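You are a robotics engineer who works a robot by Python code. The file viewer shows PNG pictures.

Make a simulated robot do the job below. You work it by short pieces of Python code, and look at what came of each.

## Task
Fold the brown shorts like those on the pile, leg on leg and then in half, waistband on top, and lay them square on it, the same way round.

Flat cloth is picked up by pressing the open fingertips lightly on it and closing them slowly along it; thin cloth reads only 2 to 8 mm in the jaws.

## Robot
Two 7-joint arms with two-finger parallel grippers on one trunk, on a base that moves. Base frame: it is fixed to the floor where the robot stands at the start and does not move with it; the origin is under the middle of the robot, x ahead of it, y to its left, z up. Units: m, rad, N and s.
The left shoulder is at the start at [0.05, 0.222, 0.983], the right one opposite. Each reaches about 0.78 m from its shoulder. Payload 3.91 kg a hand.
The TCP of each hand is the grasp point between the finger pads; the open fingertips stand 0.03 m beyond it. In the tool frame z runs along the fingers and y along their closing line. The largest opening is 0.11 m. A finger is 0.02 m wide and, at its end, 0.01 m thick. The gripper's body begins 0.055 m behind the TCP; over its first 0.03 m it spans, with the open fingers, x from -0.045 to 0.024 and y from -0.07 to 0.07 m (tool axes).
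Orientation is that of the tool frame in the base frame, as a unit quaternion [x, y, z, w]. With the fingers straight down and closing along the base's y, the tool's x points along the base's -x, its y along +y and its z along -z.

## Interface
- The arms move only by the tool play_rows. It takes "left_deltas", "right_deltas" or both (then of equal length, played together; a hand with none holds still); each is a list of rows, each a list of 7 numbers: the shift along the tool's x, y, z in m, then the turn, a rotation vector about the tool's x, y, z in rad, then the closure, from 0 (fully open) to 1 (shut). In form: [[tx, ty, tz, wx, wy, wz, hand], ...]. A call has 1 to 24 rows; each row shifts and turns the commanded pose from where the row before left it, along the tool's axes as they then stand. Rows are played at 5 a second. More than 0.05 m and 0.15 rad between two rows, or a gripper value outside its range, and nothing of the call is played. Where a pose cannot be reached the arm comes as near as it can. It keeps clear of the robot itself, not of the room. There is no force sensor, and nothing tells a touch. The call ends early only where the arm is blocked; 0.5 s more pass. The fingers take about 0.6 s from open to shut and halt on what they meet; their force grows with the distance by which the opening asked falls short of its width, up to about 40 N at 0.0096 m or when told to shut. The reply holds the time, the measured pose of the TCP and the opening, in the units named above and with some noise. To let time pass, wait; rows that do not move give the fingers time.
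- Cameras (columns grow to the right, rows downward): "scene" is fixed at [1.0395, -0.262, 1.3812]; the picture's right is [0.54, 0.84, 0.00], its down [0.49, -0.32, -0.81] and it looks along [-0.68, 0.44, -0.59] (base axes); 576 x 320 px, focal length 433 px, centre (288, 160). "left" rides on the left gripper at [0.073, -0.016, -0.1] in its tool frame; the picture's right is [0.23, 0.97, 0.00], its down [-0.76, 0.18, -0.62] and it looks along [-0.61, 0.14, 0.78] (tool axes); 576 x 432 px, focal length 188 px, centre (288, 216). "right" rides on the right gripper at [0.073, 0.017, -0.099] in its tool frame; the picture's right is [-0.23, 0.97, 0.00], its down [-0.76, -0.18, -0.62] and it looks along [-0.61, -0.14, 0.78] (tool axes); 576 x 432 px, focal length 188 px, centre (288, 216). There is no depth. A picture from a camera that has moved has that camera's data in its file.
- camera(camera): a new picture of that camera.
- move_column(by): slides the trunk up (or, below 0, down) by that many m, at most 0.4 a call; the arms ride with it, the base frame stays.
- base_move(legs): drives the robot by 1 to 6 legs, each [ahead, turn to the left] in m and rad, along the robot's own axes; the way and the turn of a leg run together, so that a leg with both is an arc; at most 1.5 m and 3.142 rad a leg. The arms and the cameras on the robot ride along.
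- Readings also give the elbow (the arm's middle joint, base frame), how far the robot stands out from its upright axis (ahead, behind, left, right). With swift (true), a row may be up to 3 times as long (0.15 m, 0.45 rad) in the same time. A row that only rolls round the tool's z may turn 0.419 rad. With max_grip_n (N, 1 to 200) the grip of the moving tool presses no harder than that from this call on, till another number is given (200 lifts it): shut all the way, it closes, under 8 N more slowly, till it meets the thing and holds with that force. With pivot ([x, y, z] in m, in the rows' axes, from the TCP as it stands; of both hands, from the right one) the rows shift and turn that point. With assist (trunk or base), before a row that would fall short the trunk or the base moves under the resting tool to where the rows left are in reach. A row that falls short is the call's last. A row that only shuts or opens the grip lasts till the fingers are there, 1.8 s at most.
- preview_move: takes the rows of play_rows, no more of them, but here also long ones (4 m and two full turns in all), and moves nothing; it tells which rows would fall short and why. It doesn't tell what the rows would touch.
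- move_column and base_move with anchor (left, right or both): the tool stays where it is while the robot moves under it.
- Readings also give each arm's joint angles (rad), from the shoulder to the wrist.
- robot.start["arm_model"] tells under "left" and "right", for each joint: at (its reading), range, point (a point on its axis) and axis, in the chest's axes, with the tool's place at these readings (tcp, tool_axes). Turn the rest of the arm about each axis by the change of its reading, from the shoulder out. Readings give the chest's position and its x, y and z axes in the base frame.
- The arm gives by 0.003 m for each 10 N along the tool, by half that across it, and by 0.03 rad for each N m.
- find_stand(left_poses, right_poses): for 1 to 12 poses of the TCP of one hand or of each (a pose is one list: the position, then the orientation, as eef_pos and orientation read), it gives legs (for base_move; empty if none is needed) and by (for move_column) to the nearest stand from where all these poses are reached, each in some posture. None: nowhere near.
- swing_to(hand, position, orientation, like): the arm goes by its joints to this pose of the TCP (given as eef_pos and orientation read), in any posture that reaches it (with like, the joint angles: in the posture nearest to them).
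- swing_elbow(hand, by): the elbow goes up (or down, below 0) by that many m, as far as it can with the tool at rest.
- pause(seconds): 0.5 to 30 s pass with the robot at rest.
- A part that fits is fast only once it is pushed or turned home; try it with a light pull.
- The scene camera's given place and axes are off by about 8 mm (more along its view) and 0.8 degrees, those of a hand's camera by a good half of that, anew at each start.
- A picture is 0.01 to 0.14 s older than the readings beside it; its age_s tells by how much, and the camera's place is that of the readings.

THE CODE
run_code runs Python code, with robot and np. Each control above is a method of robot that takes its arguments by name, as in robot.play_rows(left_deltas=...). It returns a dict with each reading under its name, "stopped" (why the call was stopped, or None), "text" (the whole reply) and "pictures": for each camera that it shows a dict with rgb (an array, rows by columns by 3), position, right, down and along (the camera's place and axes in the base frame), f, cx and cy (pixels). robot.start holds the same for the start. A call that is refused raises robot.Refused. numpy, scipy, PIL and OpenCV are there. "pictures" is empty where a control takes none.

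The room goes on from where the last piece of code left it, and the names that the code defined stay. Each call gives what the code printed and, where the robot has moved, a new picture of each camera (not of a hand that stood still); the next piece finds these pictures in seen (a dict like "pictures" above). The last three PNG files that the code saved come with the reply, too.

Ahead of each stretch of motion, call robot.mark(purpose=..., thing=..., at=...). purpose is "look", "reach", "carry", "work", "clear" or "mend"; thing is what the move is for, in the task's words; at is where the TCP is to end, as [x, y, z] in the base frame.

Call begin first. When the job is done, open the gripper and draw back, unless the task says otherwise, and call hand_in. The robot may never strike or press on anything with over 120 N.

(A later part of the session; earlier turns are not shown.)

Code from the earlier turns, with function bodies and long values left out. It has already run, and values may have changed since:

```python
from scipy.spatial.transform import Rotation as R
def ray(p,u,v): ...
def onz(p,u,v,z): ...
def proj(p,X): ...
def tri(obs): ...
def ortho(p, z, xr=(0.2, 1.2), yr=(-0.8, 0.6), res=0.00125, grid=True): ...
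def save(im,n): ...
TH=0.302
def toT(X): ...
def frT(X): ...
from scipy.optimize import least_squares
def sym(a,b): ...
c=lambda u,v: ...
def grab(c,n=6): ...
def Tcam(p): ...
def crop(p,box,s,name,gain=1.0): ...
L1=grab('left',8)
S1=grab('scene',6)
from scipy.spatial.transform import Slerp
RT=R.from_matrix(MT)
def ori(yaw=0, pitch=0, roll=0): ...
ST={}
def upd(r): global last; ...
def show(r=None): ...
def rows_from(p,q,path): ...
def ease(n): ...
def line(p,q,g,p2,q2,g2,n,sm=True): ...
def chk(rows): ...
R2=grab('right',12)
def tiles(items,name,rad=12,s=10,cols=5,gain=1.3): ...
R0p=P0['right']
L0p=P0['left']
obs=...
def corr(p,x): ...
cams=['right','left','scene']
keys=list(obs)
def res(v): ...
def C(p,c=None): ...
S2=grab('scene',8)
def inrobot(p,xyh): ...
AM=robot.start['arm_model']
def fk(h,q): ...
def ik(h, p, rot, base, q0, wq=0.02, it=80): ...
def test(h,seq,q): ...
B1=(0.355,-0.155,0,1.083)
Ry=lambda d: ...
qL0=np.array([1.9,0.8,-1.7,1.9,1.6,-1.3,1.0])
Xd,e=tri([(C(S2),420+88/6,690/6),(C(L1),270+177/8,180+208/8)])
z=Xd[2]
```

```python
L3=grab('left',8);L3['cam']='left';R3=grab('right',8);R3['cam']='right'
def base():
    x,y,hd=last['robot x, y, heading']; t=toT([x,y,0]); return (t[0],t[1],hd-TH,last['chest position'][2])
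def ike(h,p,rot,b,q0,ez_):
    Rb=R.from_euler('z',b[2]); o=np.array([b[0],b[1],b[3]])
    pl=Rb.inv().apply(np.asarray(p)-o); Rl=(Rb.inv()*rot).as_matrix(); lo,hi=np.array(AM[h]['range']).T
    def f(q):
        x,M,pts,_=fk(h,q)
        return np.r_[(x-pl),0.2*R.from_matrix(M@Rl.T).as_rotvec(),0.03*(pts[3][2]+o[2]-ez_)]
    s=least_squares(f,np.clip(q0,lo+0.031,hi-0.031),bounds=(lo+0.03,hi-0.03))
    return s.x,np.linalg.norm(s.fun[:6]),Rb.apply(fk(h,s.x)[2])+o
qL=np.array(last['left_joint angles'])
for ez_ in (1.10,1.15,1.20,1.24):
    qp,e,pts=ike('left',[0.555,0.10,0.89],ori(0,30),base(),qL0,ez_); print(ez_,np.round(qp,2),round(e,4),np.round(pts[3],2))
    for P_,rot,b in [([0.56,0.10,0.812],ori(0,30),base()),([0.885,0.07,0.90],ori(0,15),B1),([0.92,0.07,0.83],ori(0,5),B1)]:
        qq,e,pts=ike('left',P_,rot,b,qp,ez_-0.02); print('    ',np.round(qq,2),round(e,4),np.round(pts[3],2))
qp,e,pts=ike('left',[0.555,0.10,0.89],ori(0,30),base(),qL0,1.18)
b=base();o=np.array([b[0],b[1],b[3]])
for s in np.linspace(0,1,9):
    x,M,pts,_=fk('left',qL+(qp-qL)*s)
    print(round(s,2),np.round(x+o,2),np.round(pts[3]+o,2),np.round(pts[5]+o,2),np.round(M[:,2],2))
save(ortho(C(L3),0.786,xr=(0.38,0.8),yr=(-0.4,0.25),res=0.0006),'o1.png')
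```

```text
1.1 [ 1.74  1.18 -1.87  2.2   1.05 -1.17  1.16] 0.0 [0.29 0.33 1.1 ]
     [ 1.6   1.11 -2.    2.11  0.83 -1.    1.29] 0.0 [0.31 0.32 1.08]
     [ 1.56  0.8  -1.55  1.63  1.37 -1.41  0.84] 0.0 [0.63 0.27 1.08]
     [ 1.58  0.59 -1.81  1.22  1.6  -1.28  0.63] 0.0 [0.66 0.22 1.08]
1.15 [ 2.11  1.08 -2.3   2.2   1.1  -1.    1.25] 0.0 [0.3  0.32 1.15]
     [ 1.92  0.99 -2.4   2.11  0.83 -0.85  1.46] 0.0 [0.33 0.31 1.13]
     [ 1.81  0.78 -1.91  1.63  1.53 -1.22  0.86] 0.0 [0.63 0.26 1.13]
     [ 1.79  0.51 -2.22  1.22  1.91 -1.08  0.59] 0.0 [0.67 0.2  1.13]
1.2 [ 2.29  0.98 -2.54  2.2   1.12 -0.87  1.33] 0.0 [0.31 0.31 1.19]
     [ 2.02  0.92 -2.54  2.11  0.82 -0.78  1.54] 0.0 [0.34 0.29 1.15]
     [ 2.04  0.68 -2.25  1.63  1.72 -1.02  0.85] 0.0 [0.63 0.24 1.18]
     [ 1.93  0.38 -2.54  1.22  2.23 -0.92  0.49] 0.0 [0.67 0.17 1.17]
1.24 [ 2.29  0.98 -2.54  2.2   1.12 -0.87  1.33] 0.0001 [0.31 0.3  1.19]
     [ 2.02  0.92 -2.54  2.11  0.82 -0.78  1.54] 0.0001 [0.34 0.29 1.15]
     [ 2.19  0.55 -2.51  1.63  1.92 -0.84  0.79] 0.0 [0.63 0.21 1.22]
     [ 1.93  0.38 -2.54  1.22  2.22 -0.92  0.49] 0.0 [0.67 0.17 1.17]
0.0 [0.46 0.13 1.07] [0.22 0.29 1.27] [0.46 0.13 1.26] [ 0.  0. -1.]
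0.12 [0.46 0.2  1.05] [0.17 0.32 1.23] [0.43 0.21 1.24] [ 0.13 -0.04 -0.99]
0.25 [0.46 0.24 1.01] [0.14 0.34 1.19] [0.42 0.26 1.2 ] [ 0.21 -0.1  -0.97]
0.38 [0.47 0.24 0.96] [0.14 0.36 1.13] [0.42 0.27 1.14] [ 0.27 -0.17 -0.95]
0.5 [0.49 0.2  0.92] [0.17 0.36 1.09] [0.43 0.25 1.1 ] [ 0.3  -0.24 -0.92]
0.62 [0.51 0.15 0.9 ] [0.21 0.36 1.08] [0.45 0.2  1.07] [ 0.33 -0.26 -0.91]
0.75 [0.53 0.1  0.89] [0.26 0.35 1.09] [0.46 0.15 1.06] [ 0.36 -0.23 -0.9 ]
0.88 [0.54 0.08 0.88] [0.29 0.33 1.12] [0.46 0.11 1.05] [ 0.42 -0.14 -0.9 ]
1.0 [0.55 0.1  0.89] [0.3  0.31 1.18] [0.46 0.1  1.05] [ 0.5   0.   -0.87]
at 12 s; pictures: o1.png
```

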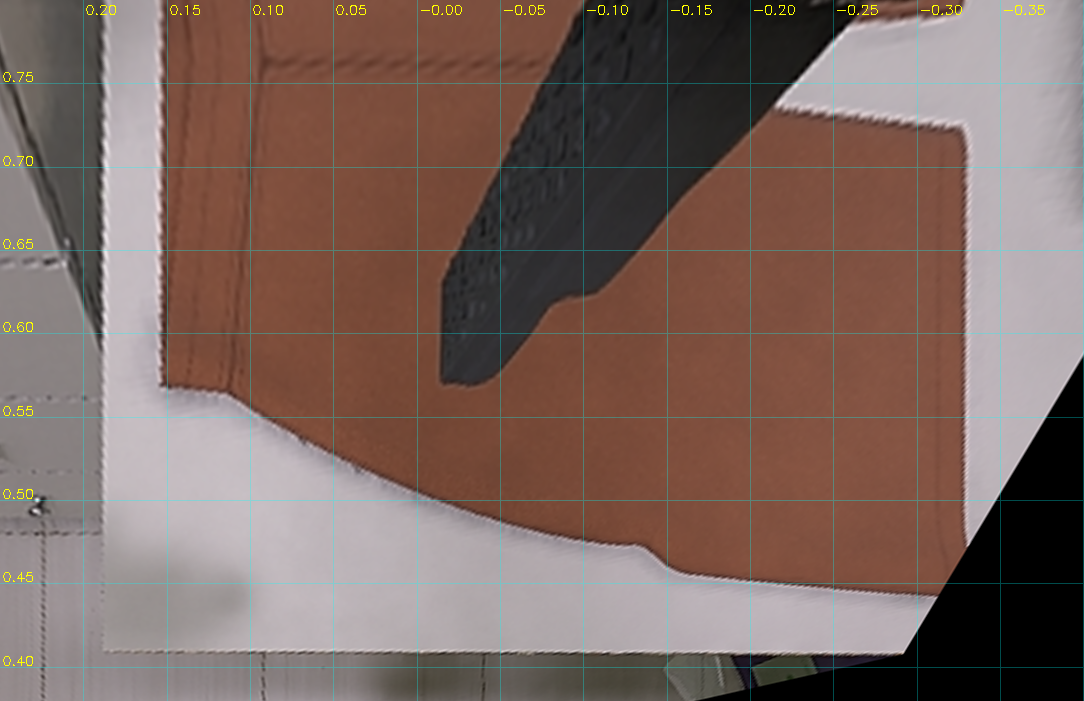

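```python
def world_q(rot): return (RT*rot).as_quat().tolist()
robot.mark(purpose="reach",thing="near waistband corner of the brown shorts",at=frT([0.562,0.10,0.812]).tolist())
qp,e,pts=ike('left',[0.555,0.10,0.89],ori(0,30),base(),qL0,1.16)
upd(robot.swing_to(hand="left",position=frT([0.555,0.10,0.89]).tolist(),orientation=world_q(ori(0,30)),like=qp.tolist())); show()
p,q=ST['right']
path=line(p,q,0,[0.45,-0.285,0.875],ori(0,12),0.38,11)
rows=rows_from(p,q,path); print(chk(rows))
pv=robot.preview_move(right_deltas=rows); print(pv['text'])
if 'every row is in reach' in pv['text']:
    robot.mark(purpose="reach",thing="near hem corner of the brown shorts",at=frT([0.455,-0.285,0.812]).tolist())
    upd(robot.play_rows(right_deltas=rows)); show()
```

```text
t 17.7 stopped None base [ 0.112  -0.1577] -0.001 chest z 1.0828
  left [0.5549 0.1    0.8897] ypr [ 0.2 30.  -0.3] open 0.1098 elbow [0.2989 0.3206 1.149 ] q [2.115, 1.096, -2.311, 2.203, 1.1, -1.002, 1.25]
  right [ 0.6031 -0.5724  1.0397] ypr [-0.   2.9 -0.1] open 0.1098 elbow [ 0.314  -0.6194  1.175 ] q [2.152, 0.984, -1.983, 1.269, -1.312, 1.695, -2.906]
(np.float64(0.04140148538722238), np.float64(0.018048715558099216))
every row is in reach
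t 20.4 stopped None base [ 0.1119 -0.1577] -0.001 chest z 1.0833
  left [0.5547 0.0998 0.8897] ypr [ 0.2 30.  -0.3] open 0.1098 elbow [0.2989 0.3206 1.149 ] q [2.114, 1.096, -2.311, 2.203, 1.098, -1.0, 1.251]
  right [ 0.4499 -0.2844  0.8752] ypr [-0.2 12.   0.1] open 0.068 elbow [ 0.3902 -0.5562  1.157 ] q [1.916, 0.682, -2.019, 2.327, -1.747, 1.234, -1.494]
at 20 s; pictures: scene, right, left
```

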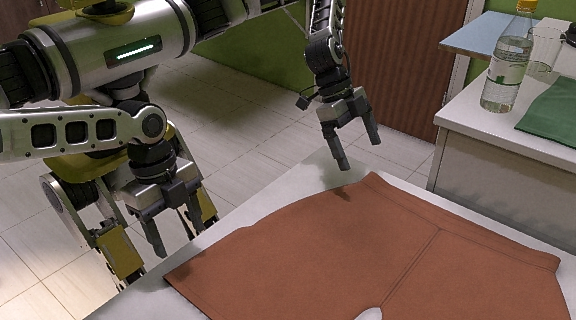

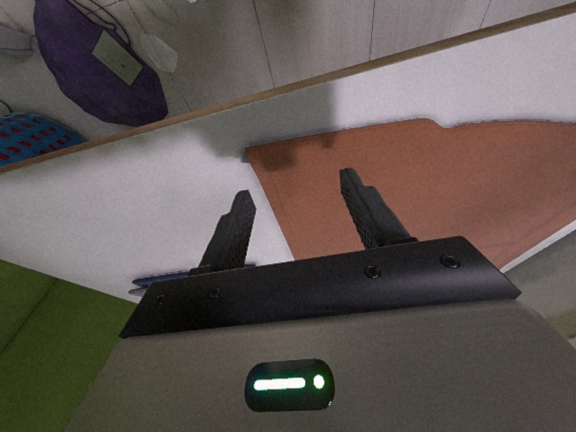

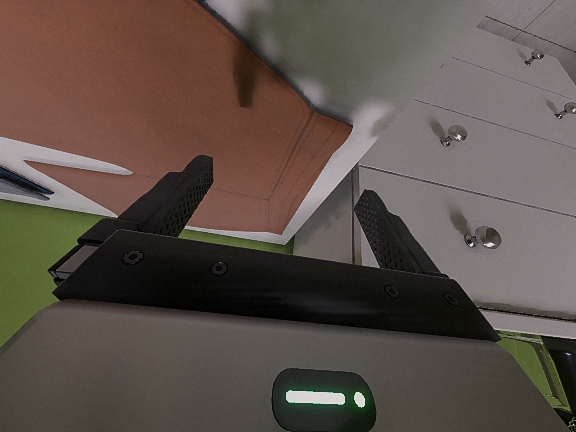

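```python
L4=grab('left',8);L4['cam']='left';R4=grab('right',8);R4['cam']='right'
it=[('nh_out',R4,246,149),('nw',L4,353,126),('crotch',L4,133,173),('fh_in',L4,23,160),('nw',L3,290,172),('nh_in',L3,77,189),('nh_in',R3,429,149),('crotch',R3,532,145),('fw',L4,281,234),('nw2',L4,314,110)]
tiles(it,'t1.png',gain=1.6)
save(ortho(C(L4),0.786,xr=(0.48,0.72),yr=(-0.05,0.22),res=0.0003),'o1.png')
save(ortho(C(R4),0.786,xr=(0.38,0.6),yr=(-0.4,-0.12),res=0.0003),'o2.png')
```

```text
at 20 s; pictures: t1.png, o1.png, o2.png
```

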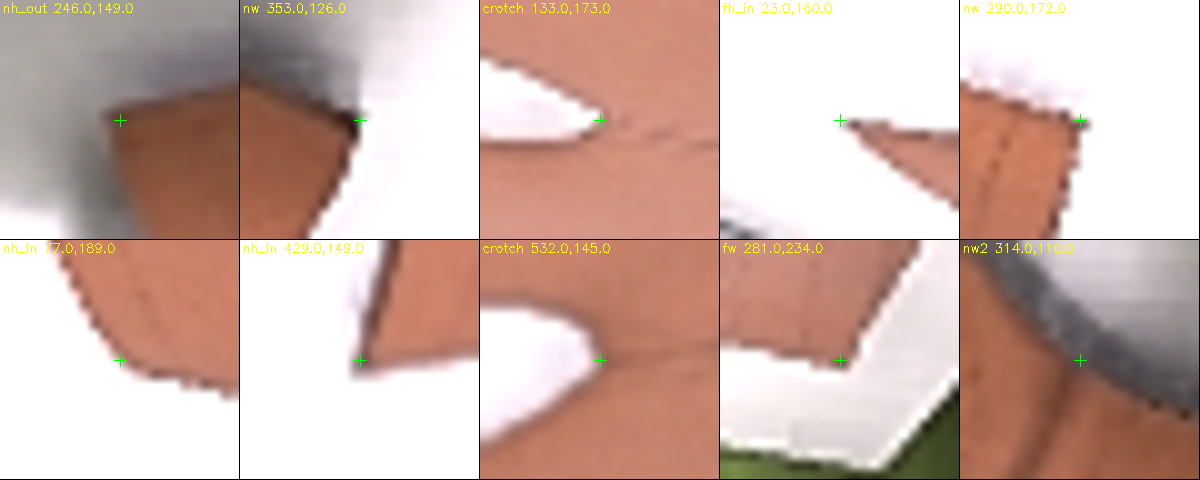

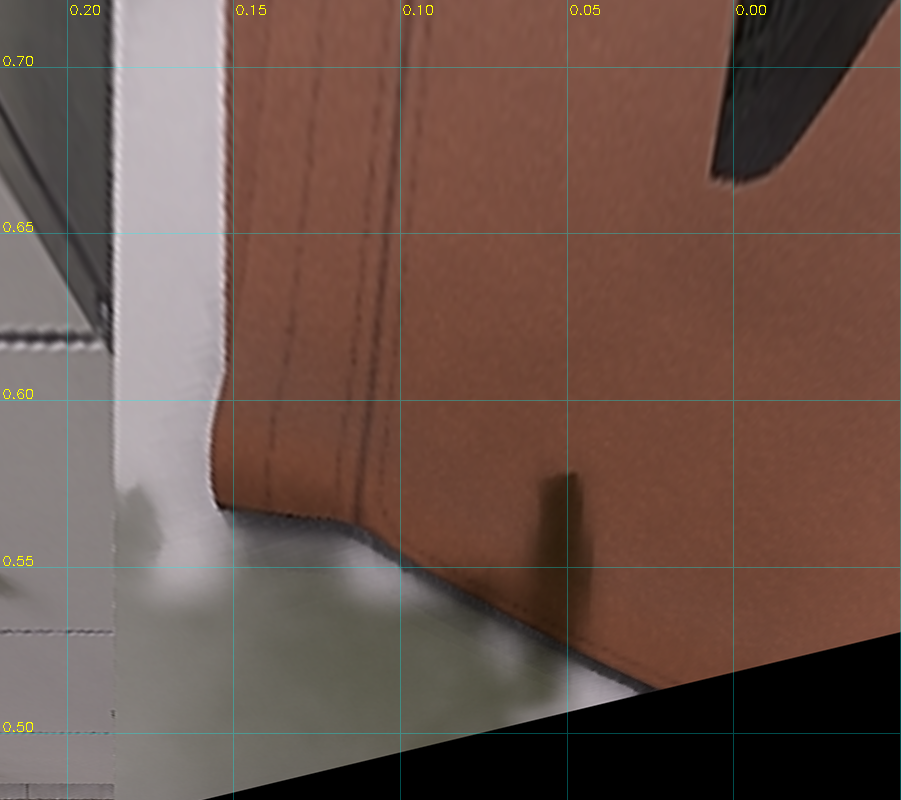

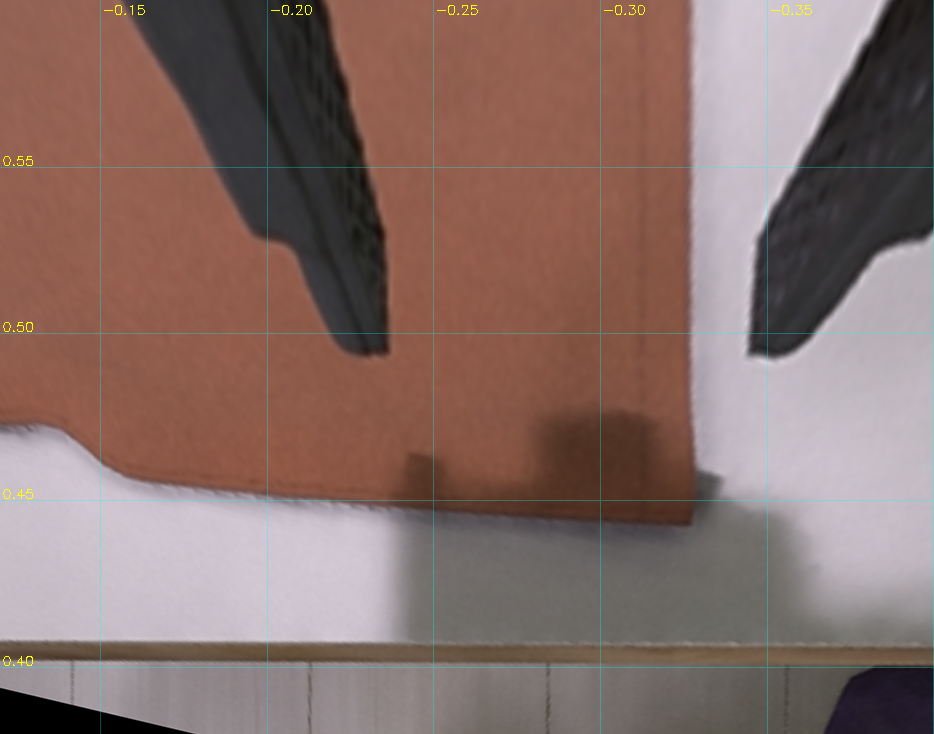

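```python
obs['nh_out'].append((R4,244.3,148.5)); obs['nw']+= [(L4,353.1,126),(L3,290.3,172.3)]
obs['crotch']+=[(L4,133.6,172.8),(R3,532.4,145)]; obs['fh_in'].append((L4,23,160)); obs['nh_in']+=[(L3,77.2,189.5),(R3,428.5,150.5)]
def edgepts(p,A,B,n=12,w=4):
    # strongest bright-side step near a projected line
    g=p['rgb'].astype(float).mean(2); from scipy.ndimage import map_coordinates as mc
    out=[]
    for s in np.linspace(0,1,n):
        X=np.array(A)+(np.array(B)-np.array(A))*s; u=proj(C(p),X); u2=proj(C(p),X+0.01*(np.array(B)-np.array(A))); t=(u2-u)/np.linalg.norm(u2-u); nn=np.array([-t[1],t[0]])
        ks=np.arange(-w,w+.01,0.1); pr=np.mean([mc(g,[(u[1]+nn[1]*ks+t[1]*j)-0.5,(u[0]+nn[0]*ks+t[0]*j)-0.5],order=3) for j in range(-3,4)],0)
        d=np.abs(np.gradient(pr)); k=ks[np.argmax(d)]; out.append(u+nn*k)
    return np.array(out)
E=[(R4,edgepts(R4,[0.408,-0.5,0.782],[0.408,-0.1,0.782])),(R0p,edgepts(R0p,[0.408,-0.3,0.782],[0.408,0.1,0.782],w=2.5)),(L0p,edgepts(L0p,[0.408,-0.1,0.782],[0.408,0.17,0.782],w=2.5)),(L3,edgepts(L3,[0.408,-0.2,0.782],[0.408,0.05,0.782],w=2.5))]
tips=[(R2,(0.01,0.055,0.03),371.8,163.4),(R2,(-0.01,0.055,0.03),371.2,186.4),(R2,(0.01,-0.055,0.03),223.4,194.2),(R2,(-0.01,-0.055,0.03),233.6,212.8)]
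X0=np.array([tri(obs[k])[0] for k in keys]); NK=len(keys)
def res(v):
    out=[]
    cc=lambda p:corr(p,v[6*cams.index(p['cam']):][:6])
    for i,k in enumerate(keys):
        X=v[18+3*i:21+3*i]
        for p,u,w in obs[k]: out+=list((proj(cc(p),X)-[u,w])/0.5)
    for j,(a,b) in enumerate([(0.005,0.003),(0.005,0.003),(0.009,0.006)]):
        out+=list(v[6*j:6*j+3]/a)+list(v[6*j+3:6*j+6]/b)
    a0,k,zt=v[-3:]
    for p,pts in E:
        for u,w in pts:
            X=onz(Tcam(cc(p)),u,w,zt); out.append((X[0]-a0-k*X[1])/0.003)
    return np.array(out)
sol=least_squares(res,np.r_[np.zeros(18),X0.ravel(),0.408,0,0.782],loss='soft_l1')
CAL={c:sol.x[6*j:6*j+6] for j,c in enumerate(cams)}
print(CAL,np.abs(sol.fun).max(),np.sqrt((sol.fun**2).mean()))
sd=np.sqrt(np.diag(np.linalg.inv(sol.jac.T@sol.jac)))
for i,k in enumerate(keys): print(k,toT(sol.x[18+3*i:21+3*i]),sd[18+3*i:21+3*i])
print(sol.x[-3:],sd[-3:])
crop(R4,(220,130,380,230),7,'f.png',2.0); crop(L4,(170,140,400,230),5,'f2.png',2.0)
for h,P_ in (('right',R4),('left',L4)):
    p,q=ST[h]; w=last[h+'_opening']/2
    for t in [(0.01,w,0.03),(-0.01,w,0.03),(0.01,-w,0.03),(-0.01,-w,0.03)]:
        u=proj(C(P_),p+q.apply(t)); print(h,t,u,((u-[220,130])*7 if h=='right' else (u-[170,140])*5).round())
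```

```text
{'right': array([ 0.005 , -0.0032,  0.0046, -0.0061, -0.002 , -0.0006]), 'left': array([ 0.0014, -0.004 ,  0.0087, -0.0026,  0.0025,  0.0057]), 'scene': array([-0.0085, -0.0047,  0.0007,  0.0044, -0.0054, -0.0032])} 2.0348066789637573 0.5355098551894573
nh_out [ 0.4414 -0.3272  0.7867] [0.0016 0.0026 0.0017]
nh_in [ 0.7234 -0.3289  0.7833] [0.0016 0.0024 0.0016]
fh_in [ 0.7932 -0.3283  0.7826] [0.0016 0.0024 0.0016]
crotch [ 0.7597 -0.1385  0.7828] [0.0015 0.0023 0.0016]
nw [0.5664 0.1531 0.7901] [0.0015 0.0021 0.0019]
p_fl [ 0.9443 -0.4092  0.8042] [0.0029 0.0029 0.0032]
p_nr [ 0.6783 -0.6893  0.808 ] [0.0023 0.0033 0.0044]
b_nr [ 0.6666 -0.6796  0.7888] [0.0022 0.0032 0.0045]
b_nl [ 0.6786 -0.4057  0.7895] [0.0016 0.0026 0.0024]
[0.4098 0.0059 0.7792] [0.002  0.0036 0.0053]
right (0.01, 0.034, 0.03) [338.0274 171.1249] [826. 288.]
right (-0.01, 0.034, 0.03) [339.8031 193.9094] [839. 447.]
right (0.01, -0.034, 0.03) [250.3274 189.9549] [212. 420.]
right (-0.01, -0.034, 0.03) [258.638  209.9401] [270. 560.]
left (0.01, 0.0549, 0.03) [360.1157 186.444 ] [951. 232.]
left (-0.01, 0.0549, 0.03) [349.3353 206.8366] [897. 334.]
left (0.01, -0.0549, 0.03) [214.7746 155.9798] [224.  80.]
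left (-0.01, -0.0549, 0.03) [215.1631 181.1695] [226. 206.]
at 20 s; pictures: f.png, f2.png
```

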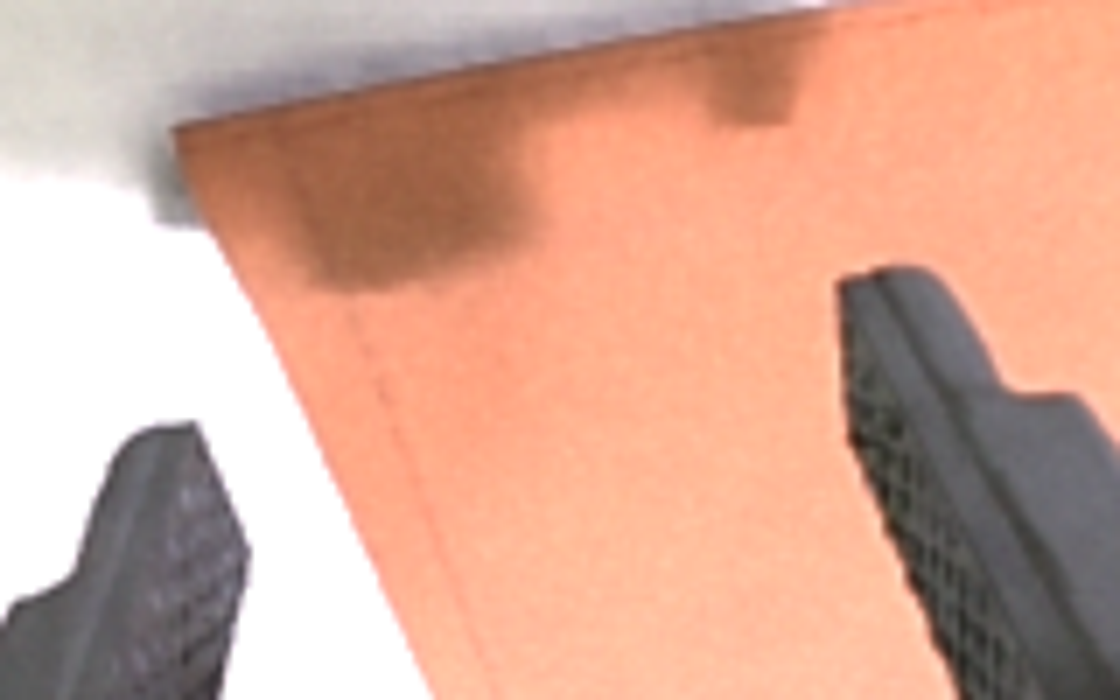

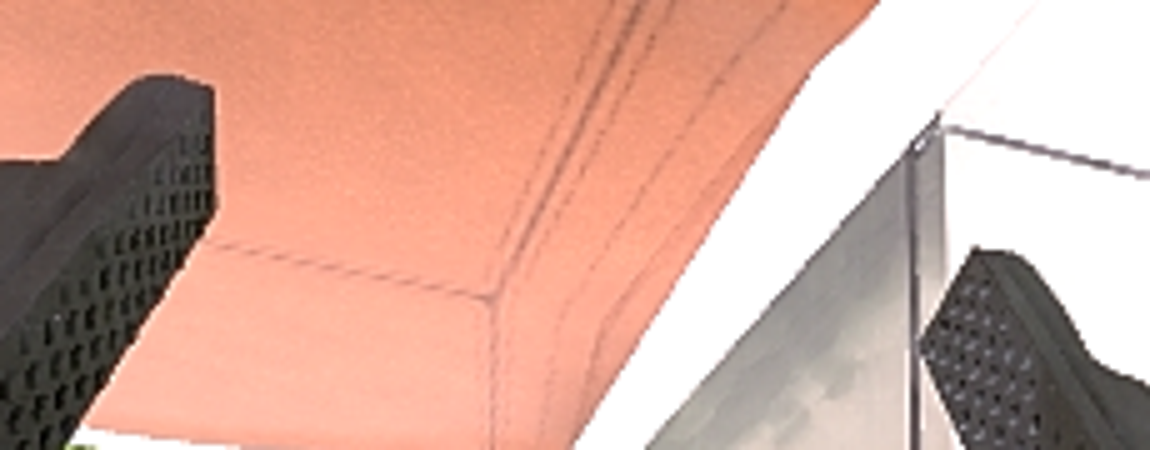

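```python
CMD={'left':(np.array([0.555,0.10,0.89]),ori(0,30),0.0),'right':(np.array([0.45,-0.285,0.875]),ori(0,12),0.38)}
def play(paths,start='meas',**kw):
    args={}
    for h,path in paths.items():
        p,q=(ST[h] if start=='meas' else CMD[h][:2])
        rows=rows_from(p,q,path); m=chk(rows); assert m[0]<0.0499 and m[1]<0.149,(h,m)
        args[h+'_deltas']=rows
    upd(robot.play_rows(**args,**kw))
    for h,path in paths.items():
        CMD[h]=(np.array(path[-1][0],float),path[-1][1],path[-1][2])
        print(' ',h,'resid mm',np.round((ST[h][0]-CMD[h][0])*1000,1),'deg',np.round(np.degrees((ST[h][1]*CMD[h][1].inv()).as_rotvec()),2),'open',last[h+'_opening'])
    if last['stopped']: print(last['text'])
def to(h,p,q=None,g=None,n=5,sm=True):
    p0,q0,g0=CMD[h]
    return line(p0,q0,g0,np.array(p,float),q if q is not None else q0,g0 if g is None else g,n,sm)
robot.mark(purpose="reach",thing="near leg of the brown shorts",at=frT([0.453,-0.282,0.812]).tolist())
play({'left':to('left',[0.566,0.104,0.816],g=0.38,n=6),'right':to('right',[0.453,-0.282,0.816],n=6)})
play({'left':to('left',[0.566,0.104,0.8125],n=2),'right':to('right',[0.453,-0.282,0.813],n=2)},start='cmd')
show()
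```

```text
left resid mm [0.1 0.2 0.1] deg [0.46 0.14 0.2 ] open 0.068
  right resid mm [ 0.2 -0.5  0.2] deg [ 0.16  0.01 -0.05] open 0.068
  left resid mm [0.3 0.1 1.7] deg [0.44 0.03 0.2 ] open 0.068
  right resid mm [ 0.3 -0.5  1. ] deg [ 0.16  0.01 -0.05] open 0.068
t 22.7 stopped None base [ 0.1119 -0.1577] -0.001 chest z 1.0846
  left [0.5663 0.1041 0.8142] ypr [-0.1 30.   0.5] open 0.068 elbow [0.3195 0.3163 1.1   ] q [1.742, 1.073, -2.166, 2.089, 0.852, -0.944, 1.319]
  right [ 0.4533 -0.2825  0.814 ] ypr [-0.1 12.   0.2] open 0.068 elbow [ 0.4074 -0.5448  1.122 ] q [1.761, 0.634, -2.112, 2.265, -1.96, 1.162, -1.428]
at 23 s; pictures: scene, right, left
```

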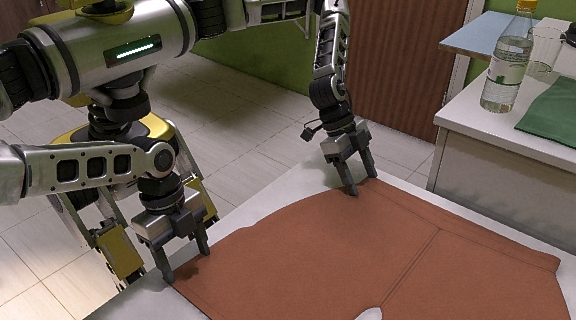

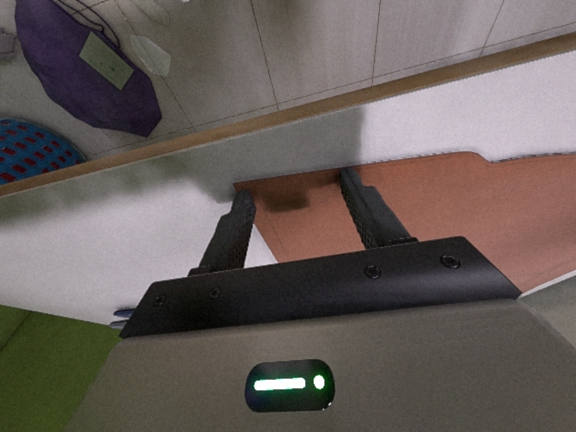

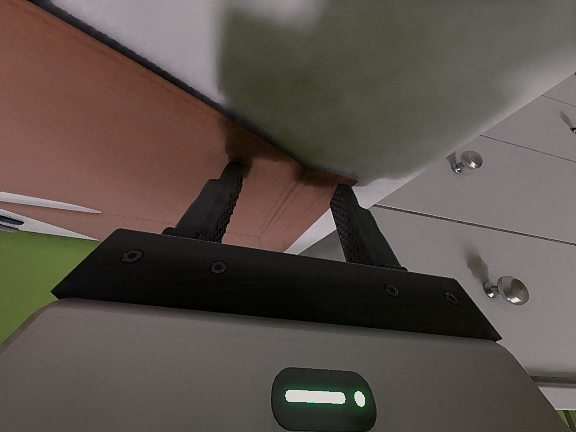

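```python
L5=grab('left',8);L5['cam']='left';R5=grab('right',8);R5['cam']='right';S5=grab('scene',8)
crop(R5,(215,145,385,235),7,'f.png',2.2); crop(L5,(200,130,380,225),6,'f2.png',2.5); crop(S5,(130,130,400,310),4,'f3.png',1.5)
r=robot.camera(camera='scene'); print(r['text'])
```

```text
taken
at 23 s; pictures: f.png, f2.png, f3.png
```

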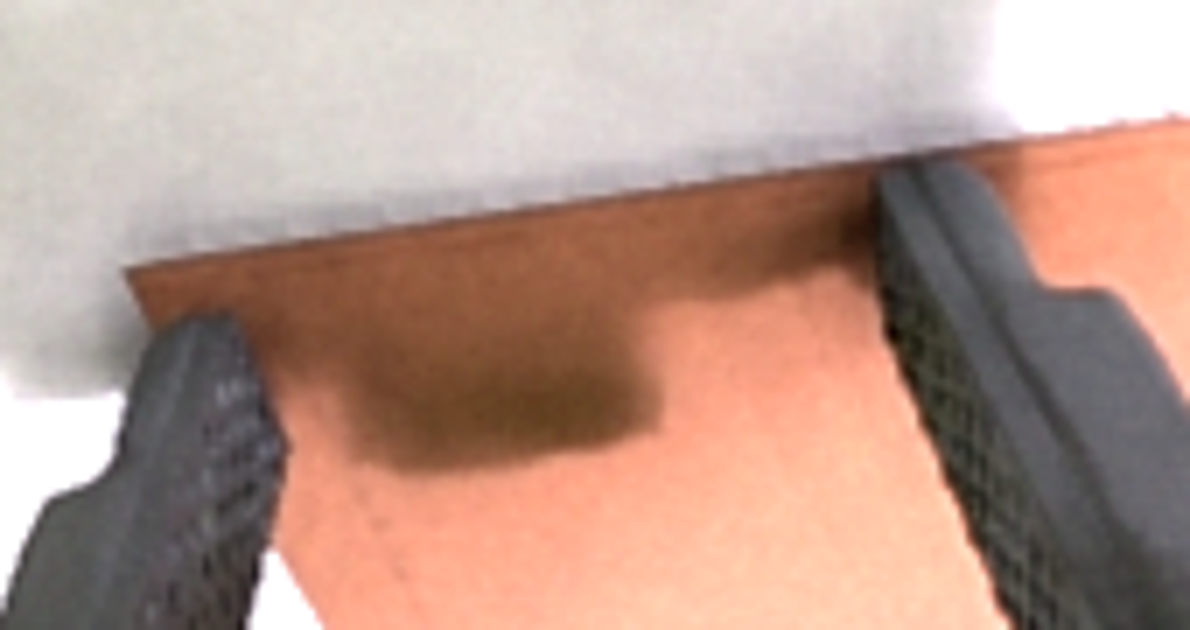

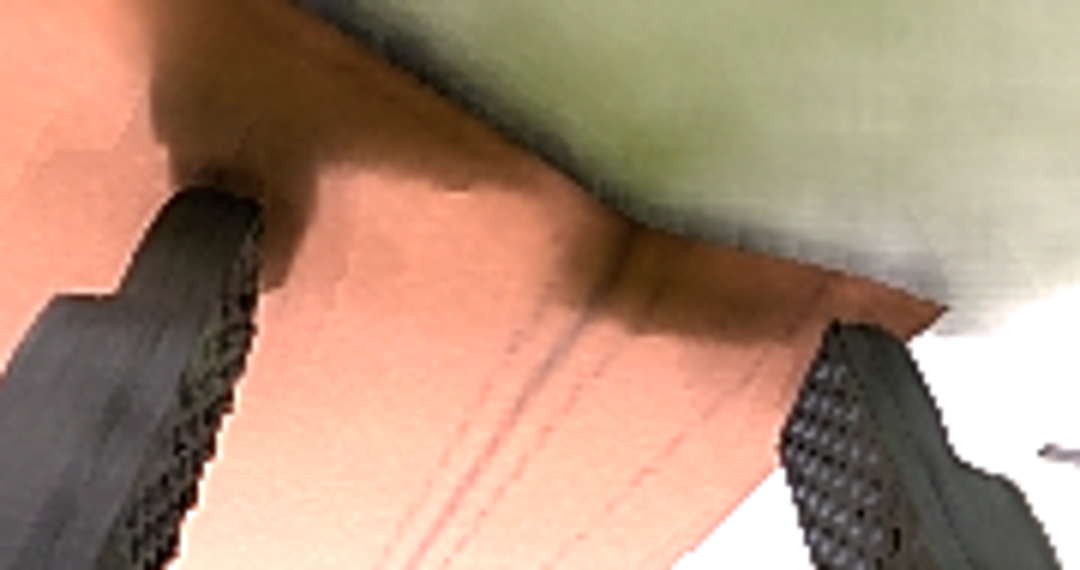

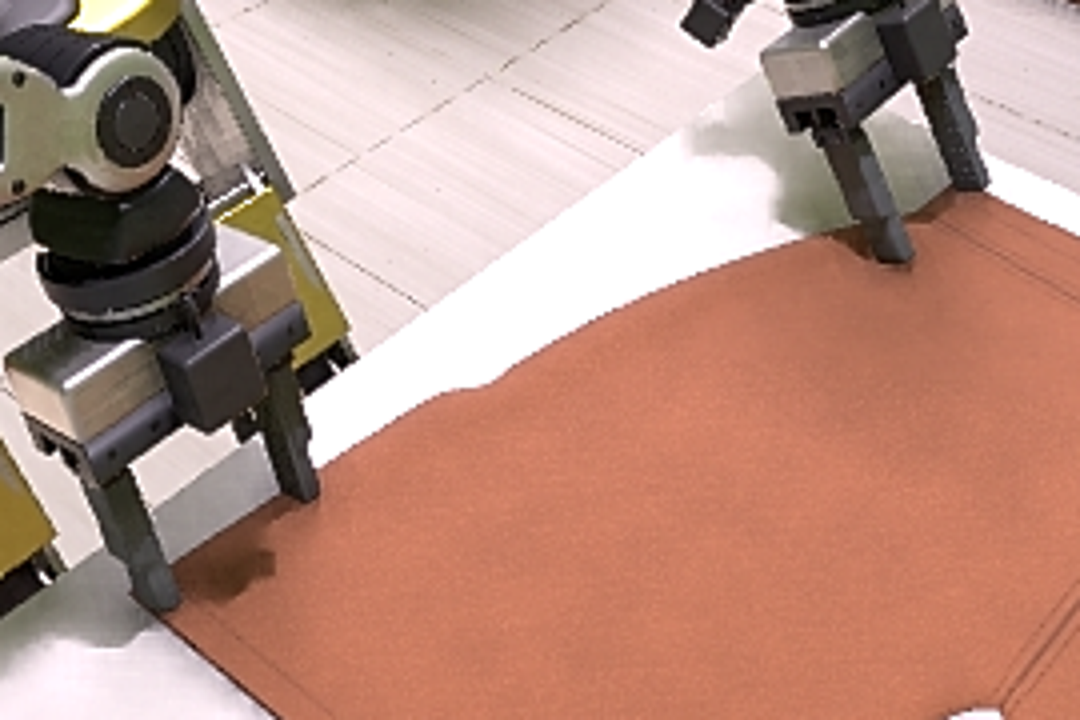

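```python
play({'left':to('left',[0.567,0.104,0.810],n=2),'right':to('right',[0.456,-0.282,0.8105],n=2)},start='cmd')
show()
```

```text
left resid mm [ 0.6 -0.1  3.8] deg [ 0.43 -0.22  0.1 ] open 0.068
  right resid mm [-0.7 -0.1  2.7] deg [-0.07  0.05 -0.07] open 0.068
t 23.4 stopped None base [ 0.1119 -0.1577] -0.001 chest z 1.0847
  left [0.5676 0.1039 0.8138] ypr [-0.2 30.2  0.5] open 0.068 elbow [0.3214 0.3156 1.1   ] q [1.737, 1.07, -2.164, 2.082, 0.848, -0.941, 1.321]
  right [ 0.4553 -0.2821  0.8132] ypr [-0.1 12.  -0.1] open 0.068 elbow [ 0.408  -0.5429  1.121 ] q [1.758, 0.627, -2.112, 2.253, -1.957, 1.164, -1.433]
at 23 s; pictures: scene
```

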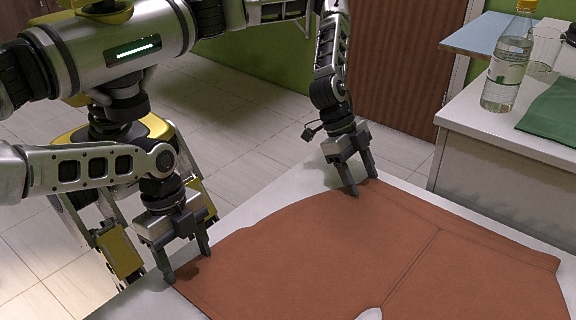

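```python
robot.mark(purpose="reach",thing="near leg of the brown shorts (pinch)",at=frT([0.456,-0.251,0.812]).tolist())
paths={}
for h,db in (('left',-0.031),('right',0.031)):
    p,q=ST[h]; p1=p+[0,0,-0.0012]
    paths[h]=line(p1,q,0.38,p1+[0,db,0],q,1.0,9,sm=False)+[(p1+[0,db,0],q,1.0)]
play(paths); show()
L5=grab('left',4);L5['cam']='left';R5=grab('right',4);R5['cam']='right';S5=grab('scene',4)
crop(R5,(200,130,400,255),6,'f.png',2.0); crop(L5,(190,110,400,255),5,'f2.png',2.2); crop(S5,(130,130,400,310),4,'f3.png',1.5)
```

```text
left resid mm [0.2 0.8 1.1] deg [-0.23 -0.56  0.07] open 0.0046
  right resid mm [ 1.1 -1.2  1.2] deg [-0.3  -0.19  0.31] open 0.0042
t 25.6 stopped None base [ 0.1119 -0.1577] -0.001 chest z 1.0846
  left [0.5678 0.0737 0.8137] ypr [ 0.1 30.8  0.2] open 0.0046 elbow [0.342  0.3009 1.097 ] q [1.7, 0.984, -2.124, 2.094, 0.815, -0.995, 1.422]
  right [ 0.4564 -0.2523  0.8132] ypr [ 0.3 12.1 -0.4] open 0.0042 elbow [ 0.4254 -0.5138  1.118 ] q [1.731, 0.517, -2.068, 2.204, -1.932, 1.19, -1.382]
at 26 s; pictures: scene, right, left, f.png, f2.png, f3.png
```

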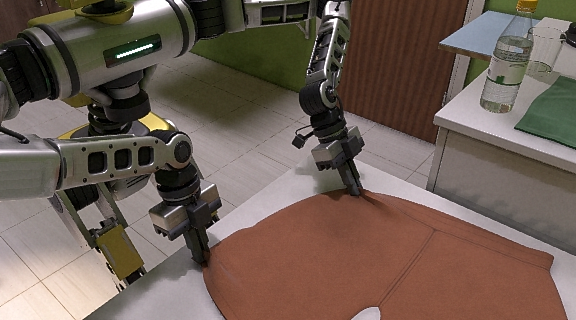

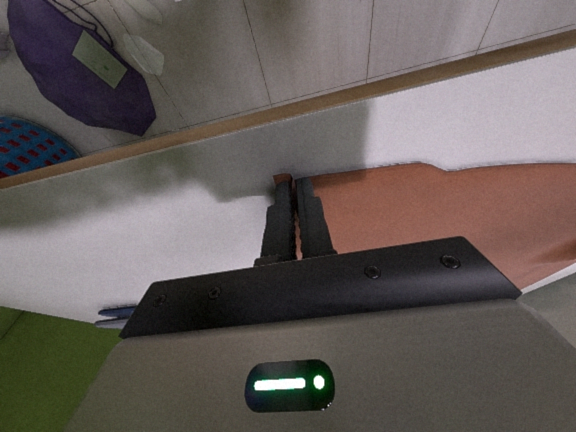

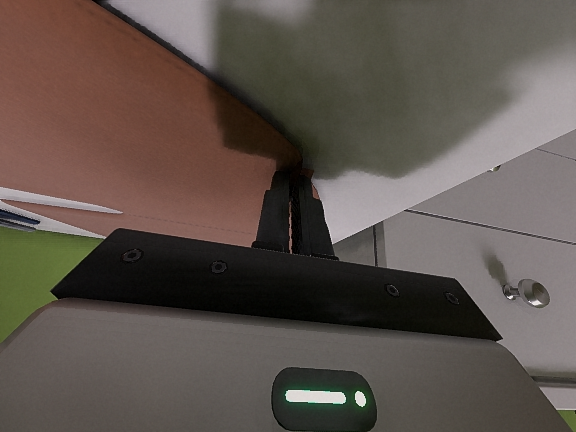

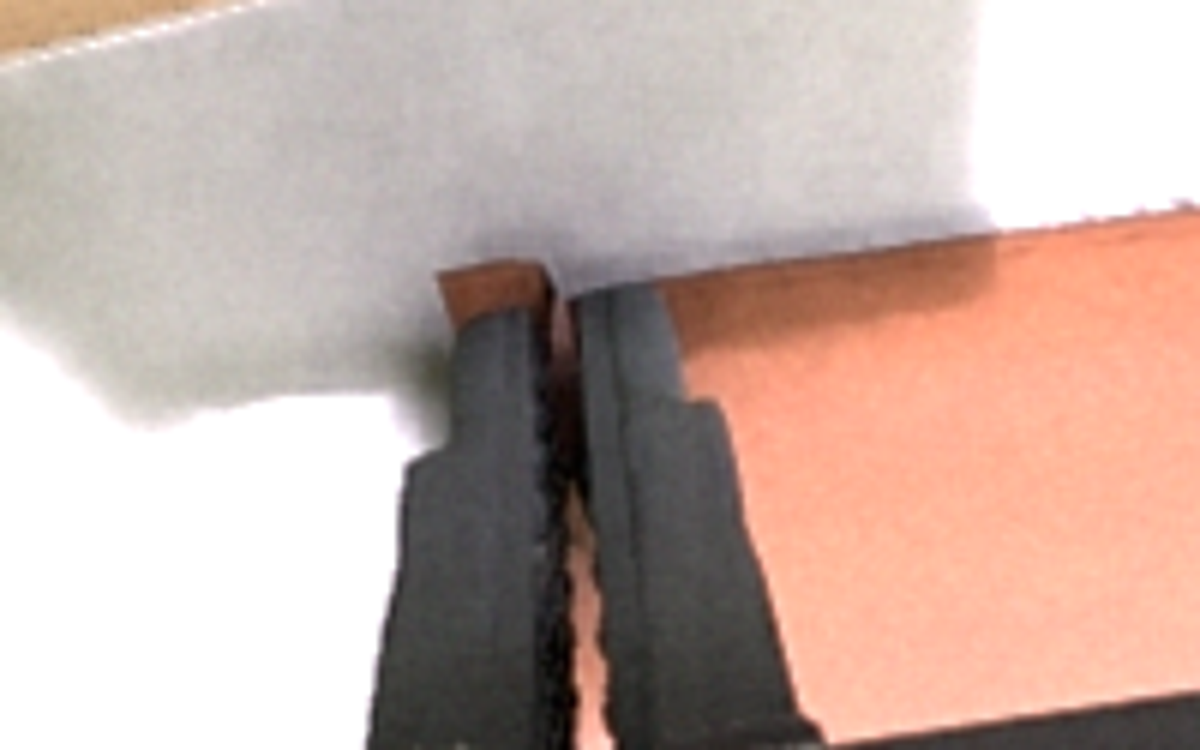

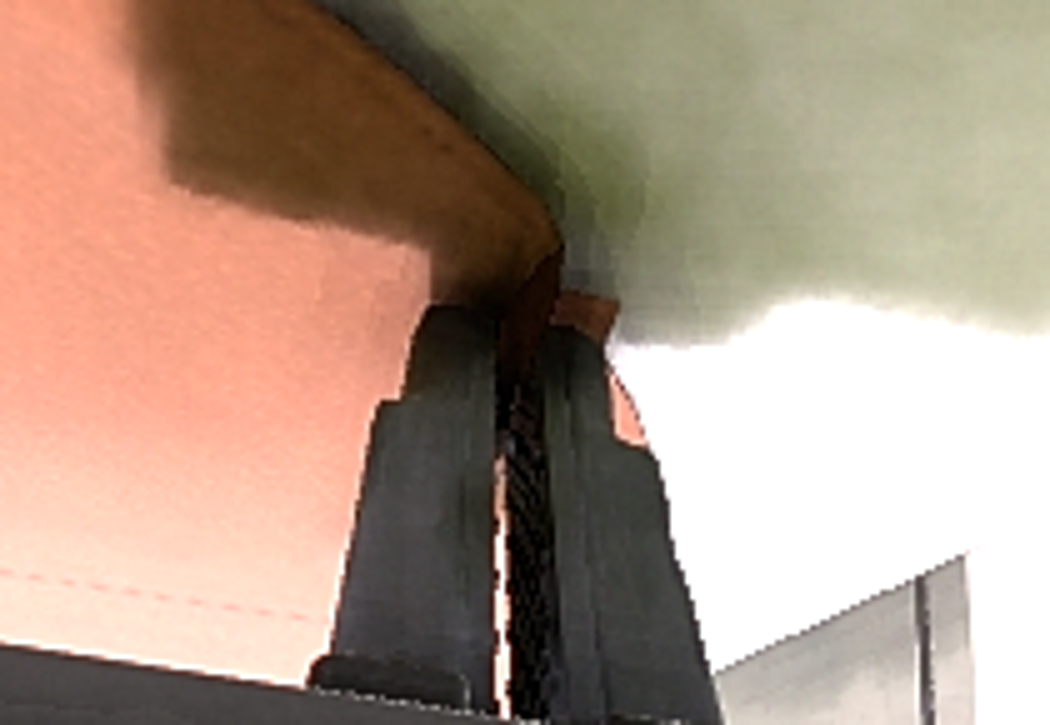

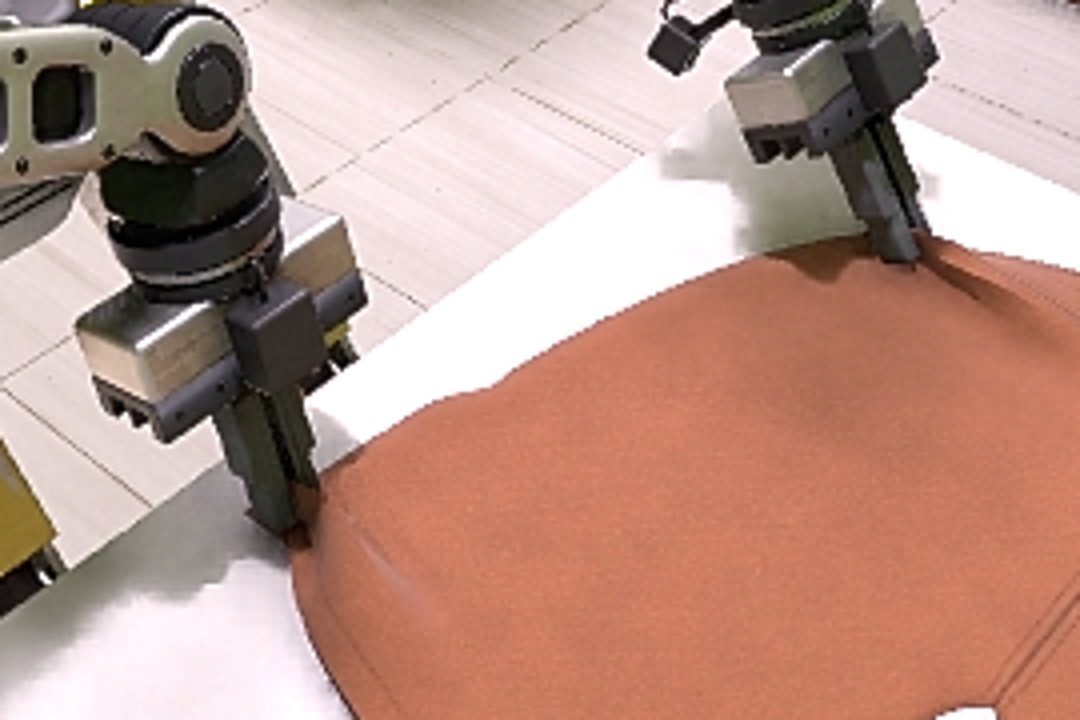

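```python
S5['cam']='scene'
a=ortho(C(S1),0.784,xr=(0.4,1.1),yr=(-0.4,0.25),res=0.001); b=ortho(C(S5),0.784,xr=(0.4,1.1),yr=(-0.4,0.25),res=0.001)
save(np.hstack([a,b]),'o1.png')
```

```text
at 26 s; pictures: o1.png
```

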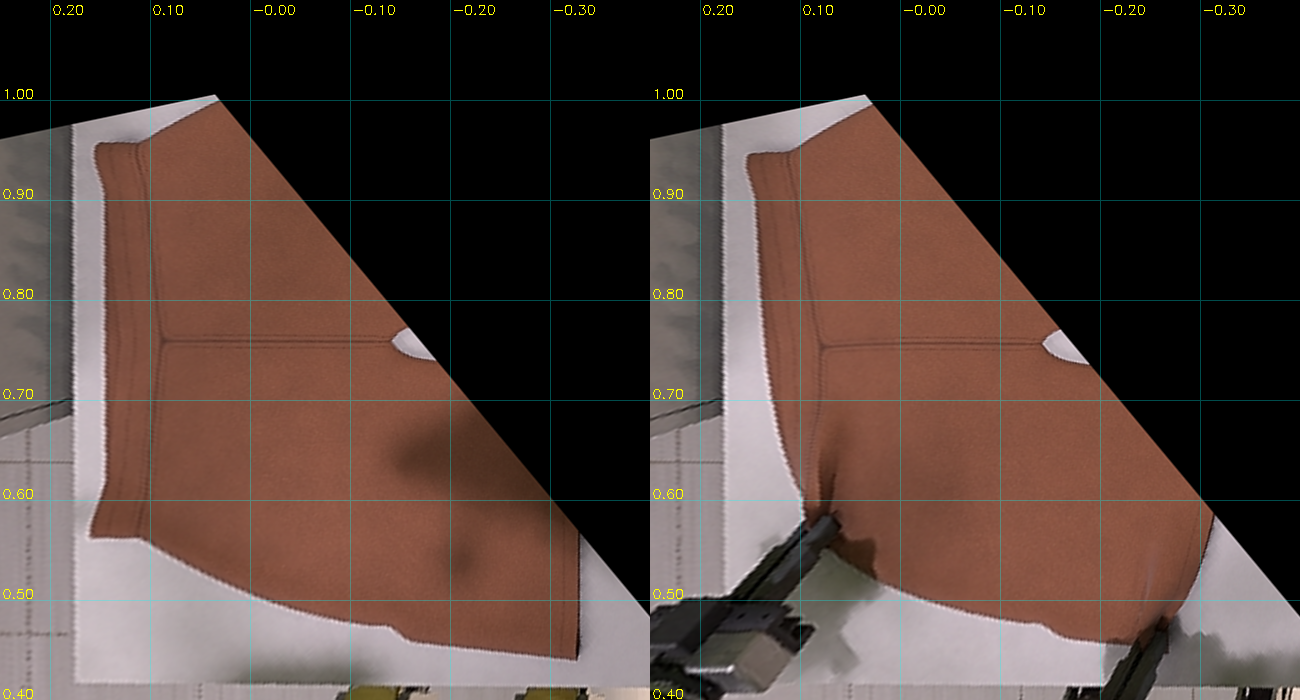

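```python
def tcp(G,rot): return np.array(G)-0.025*rot.apply([0,0,1])
def Gof(h): return ST[h][0]+0.025*ST[h][1].apply([0,0,1])
def gpath(h,G1,rot1,n,g=1.0,zpow=1.0,g0=None):
    G0=Gof(h); sl=Slerp([0,1],R.concatenate([ST[h][1],rot1])); out=[]; g0=g if g0 is None else g0
    for s in ease(n):
        s=min(s,1.0); G=G0+(np.array(G1)-G0)*[s,s,s**zpow]; out.append((tcp(G,sl(s)),sl(s),g0+(g-g0)*s))
    return out
def preview(paths):
    pv=robot.preview_move(**{h+'_deltas':rows_from(*ST[h],p) for h,p in paths.items()}); print(pv['text']); return 'every row is in reach' in pv['text']
print(Gof('left'),Gof('right'))
paths={'left':gpath('left',[0.655,0.073,0.893],ori(0,5),11,zpow=0.85),'right':gpath('right',[0.665,-0.251,1.0],ori(0,10),11,zpow=0.85)}
if preview(paths):
    robot.mark(purpose="work",thing="brown shorts: fold leg on leg",at=frT([1.04,-0.251,0.83]).tolist())
    play(paths); show()
    S6=grab('scene',4); crop(S6,(150,60,576,320),3,'f3.png',1.4)
```

```text
[0.5806 0.0738 0.7922] [ 0.4617 -0.2524  0.7888]
every row is in reach
  left resid mm [ 0.7 -0.9 -6.1] deg [-0.19  0.62 -0.27] open 0.0046
  right resid mm [-0.3 -0.9 -4. ] deg [ 0.35 -0.03 -0.18] open 0.0042
t 28.4 stopped None base [ 0.1119 -0.1577] -0.001 chest z 1.0833
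  left [0.6535 0.0721 0.9118] ypr [-0.3  4.4 -0.2] open 0.0046 elbow [0.4019 0.2309 1.146 ] q [1.862, 0.661, -1.983, 1.382, 1.798, -1.333, 0.658]
  right [ 0.6604 -0.2519  1.0206] ypr [-0.2 10.   0.4] open 0.0042 elbow [ 0.4272 -0.4609  1.189 ] q [1.962, 0.332, -1.791, 1.241, -1.325, 1.494, -2.265]
at 30 s; pictures: scene, right, left, f3.png
```

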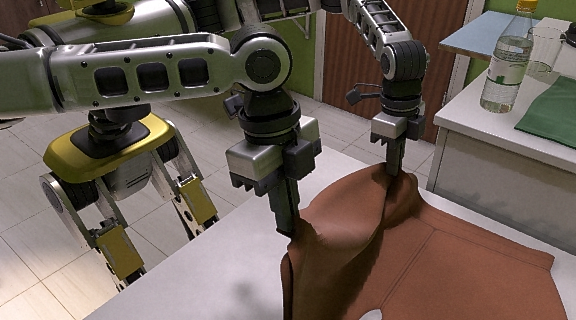

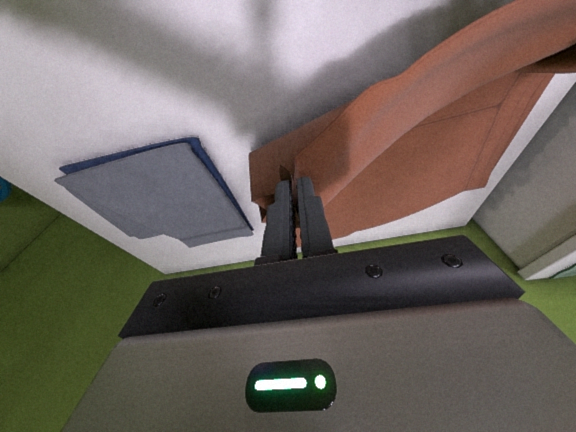

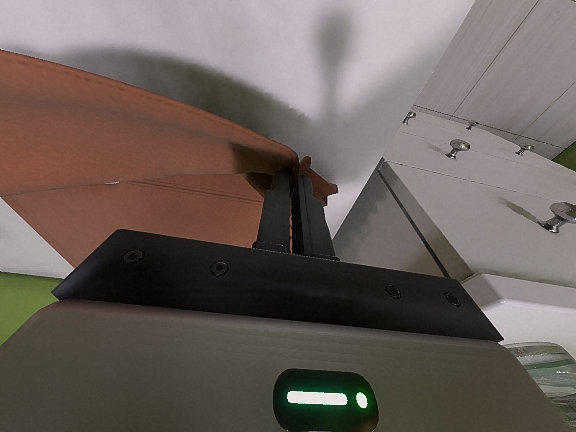

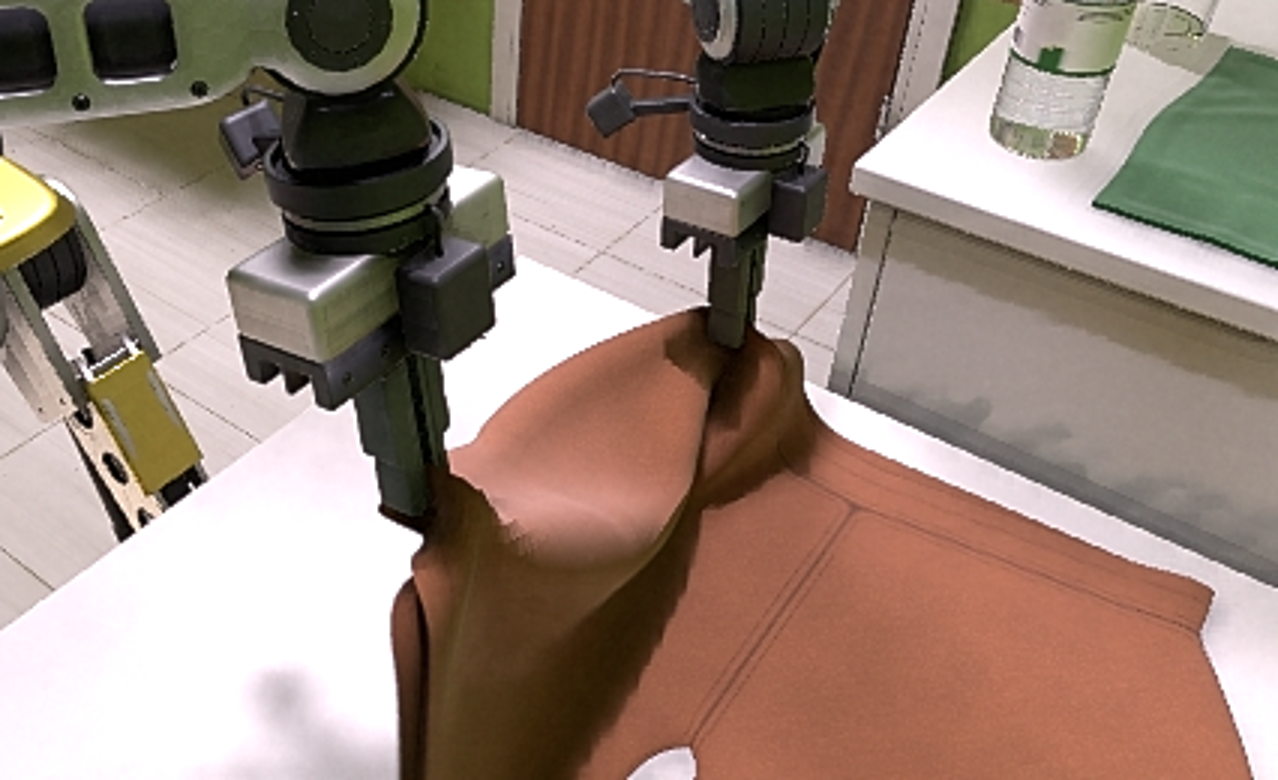

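```python
upd(robot.base_move(legs=[[0.17,0.0]])); show()
S6=grab('scene',4); crop(S6,(150,0,576,320),3,'f3.png',1.4)
```

```text
t 31.7 stopped None base [ 0.2855 -0.1593] -0.003 chest z 1.0833
  left [0.8273 0.0714 0.912 ] ypr [-0.3  4.4 -0.2] open 0.0046 elbow [0.5752 0.2293 1.147 ] q [1.862, 0.661, -1.983, 1.382, 1.798, -1.333, 0.658]
  right [ 0.8344 -0.2528  1.0201] ypr [-0.2 10.   0.4] open 0.0042 elbow [ 0.6019 -0.4619  1.189 ] q [1.962, 0.332, -1.792, 1.241, -1.325, 1.492, -2.265]
at 33 s; pictures: scene, right, left, f3.png
```

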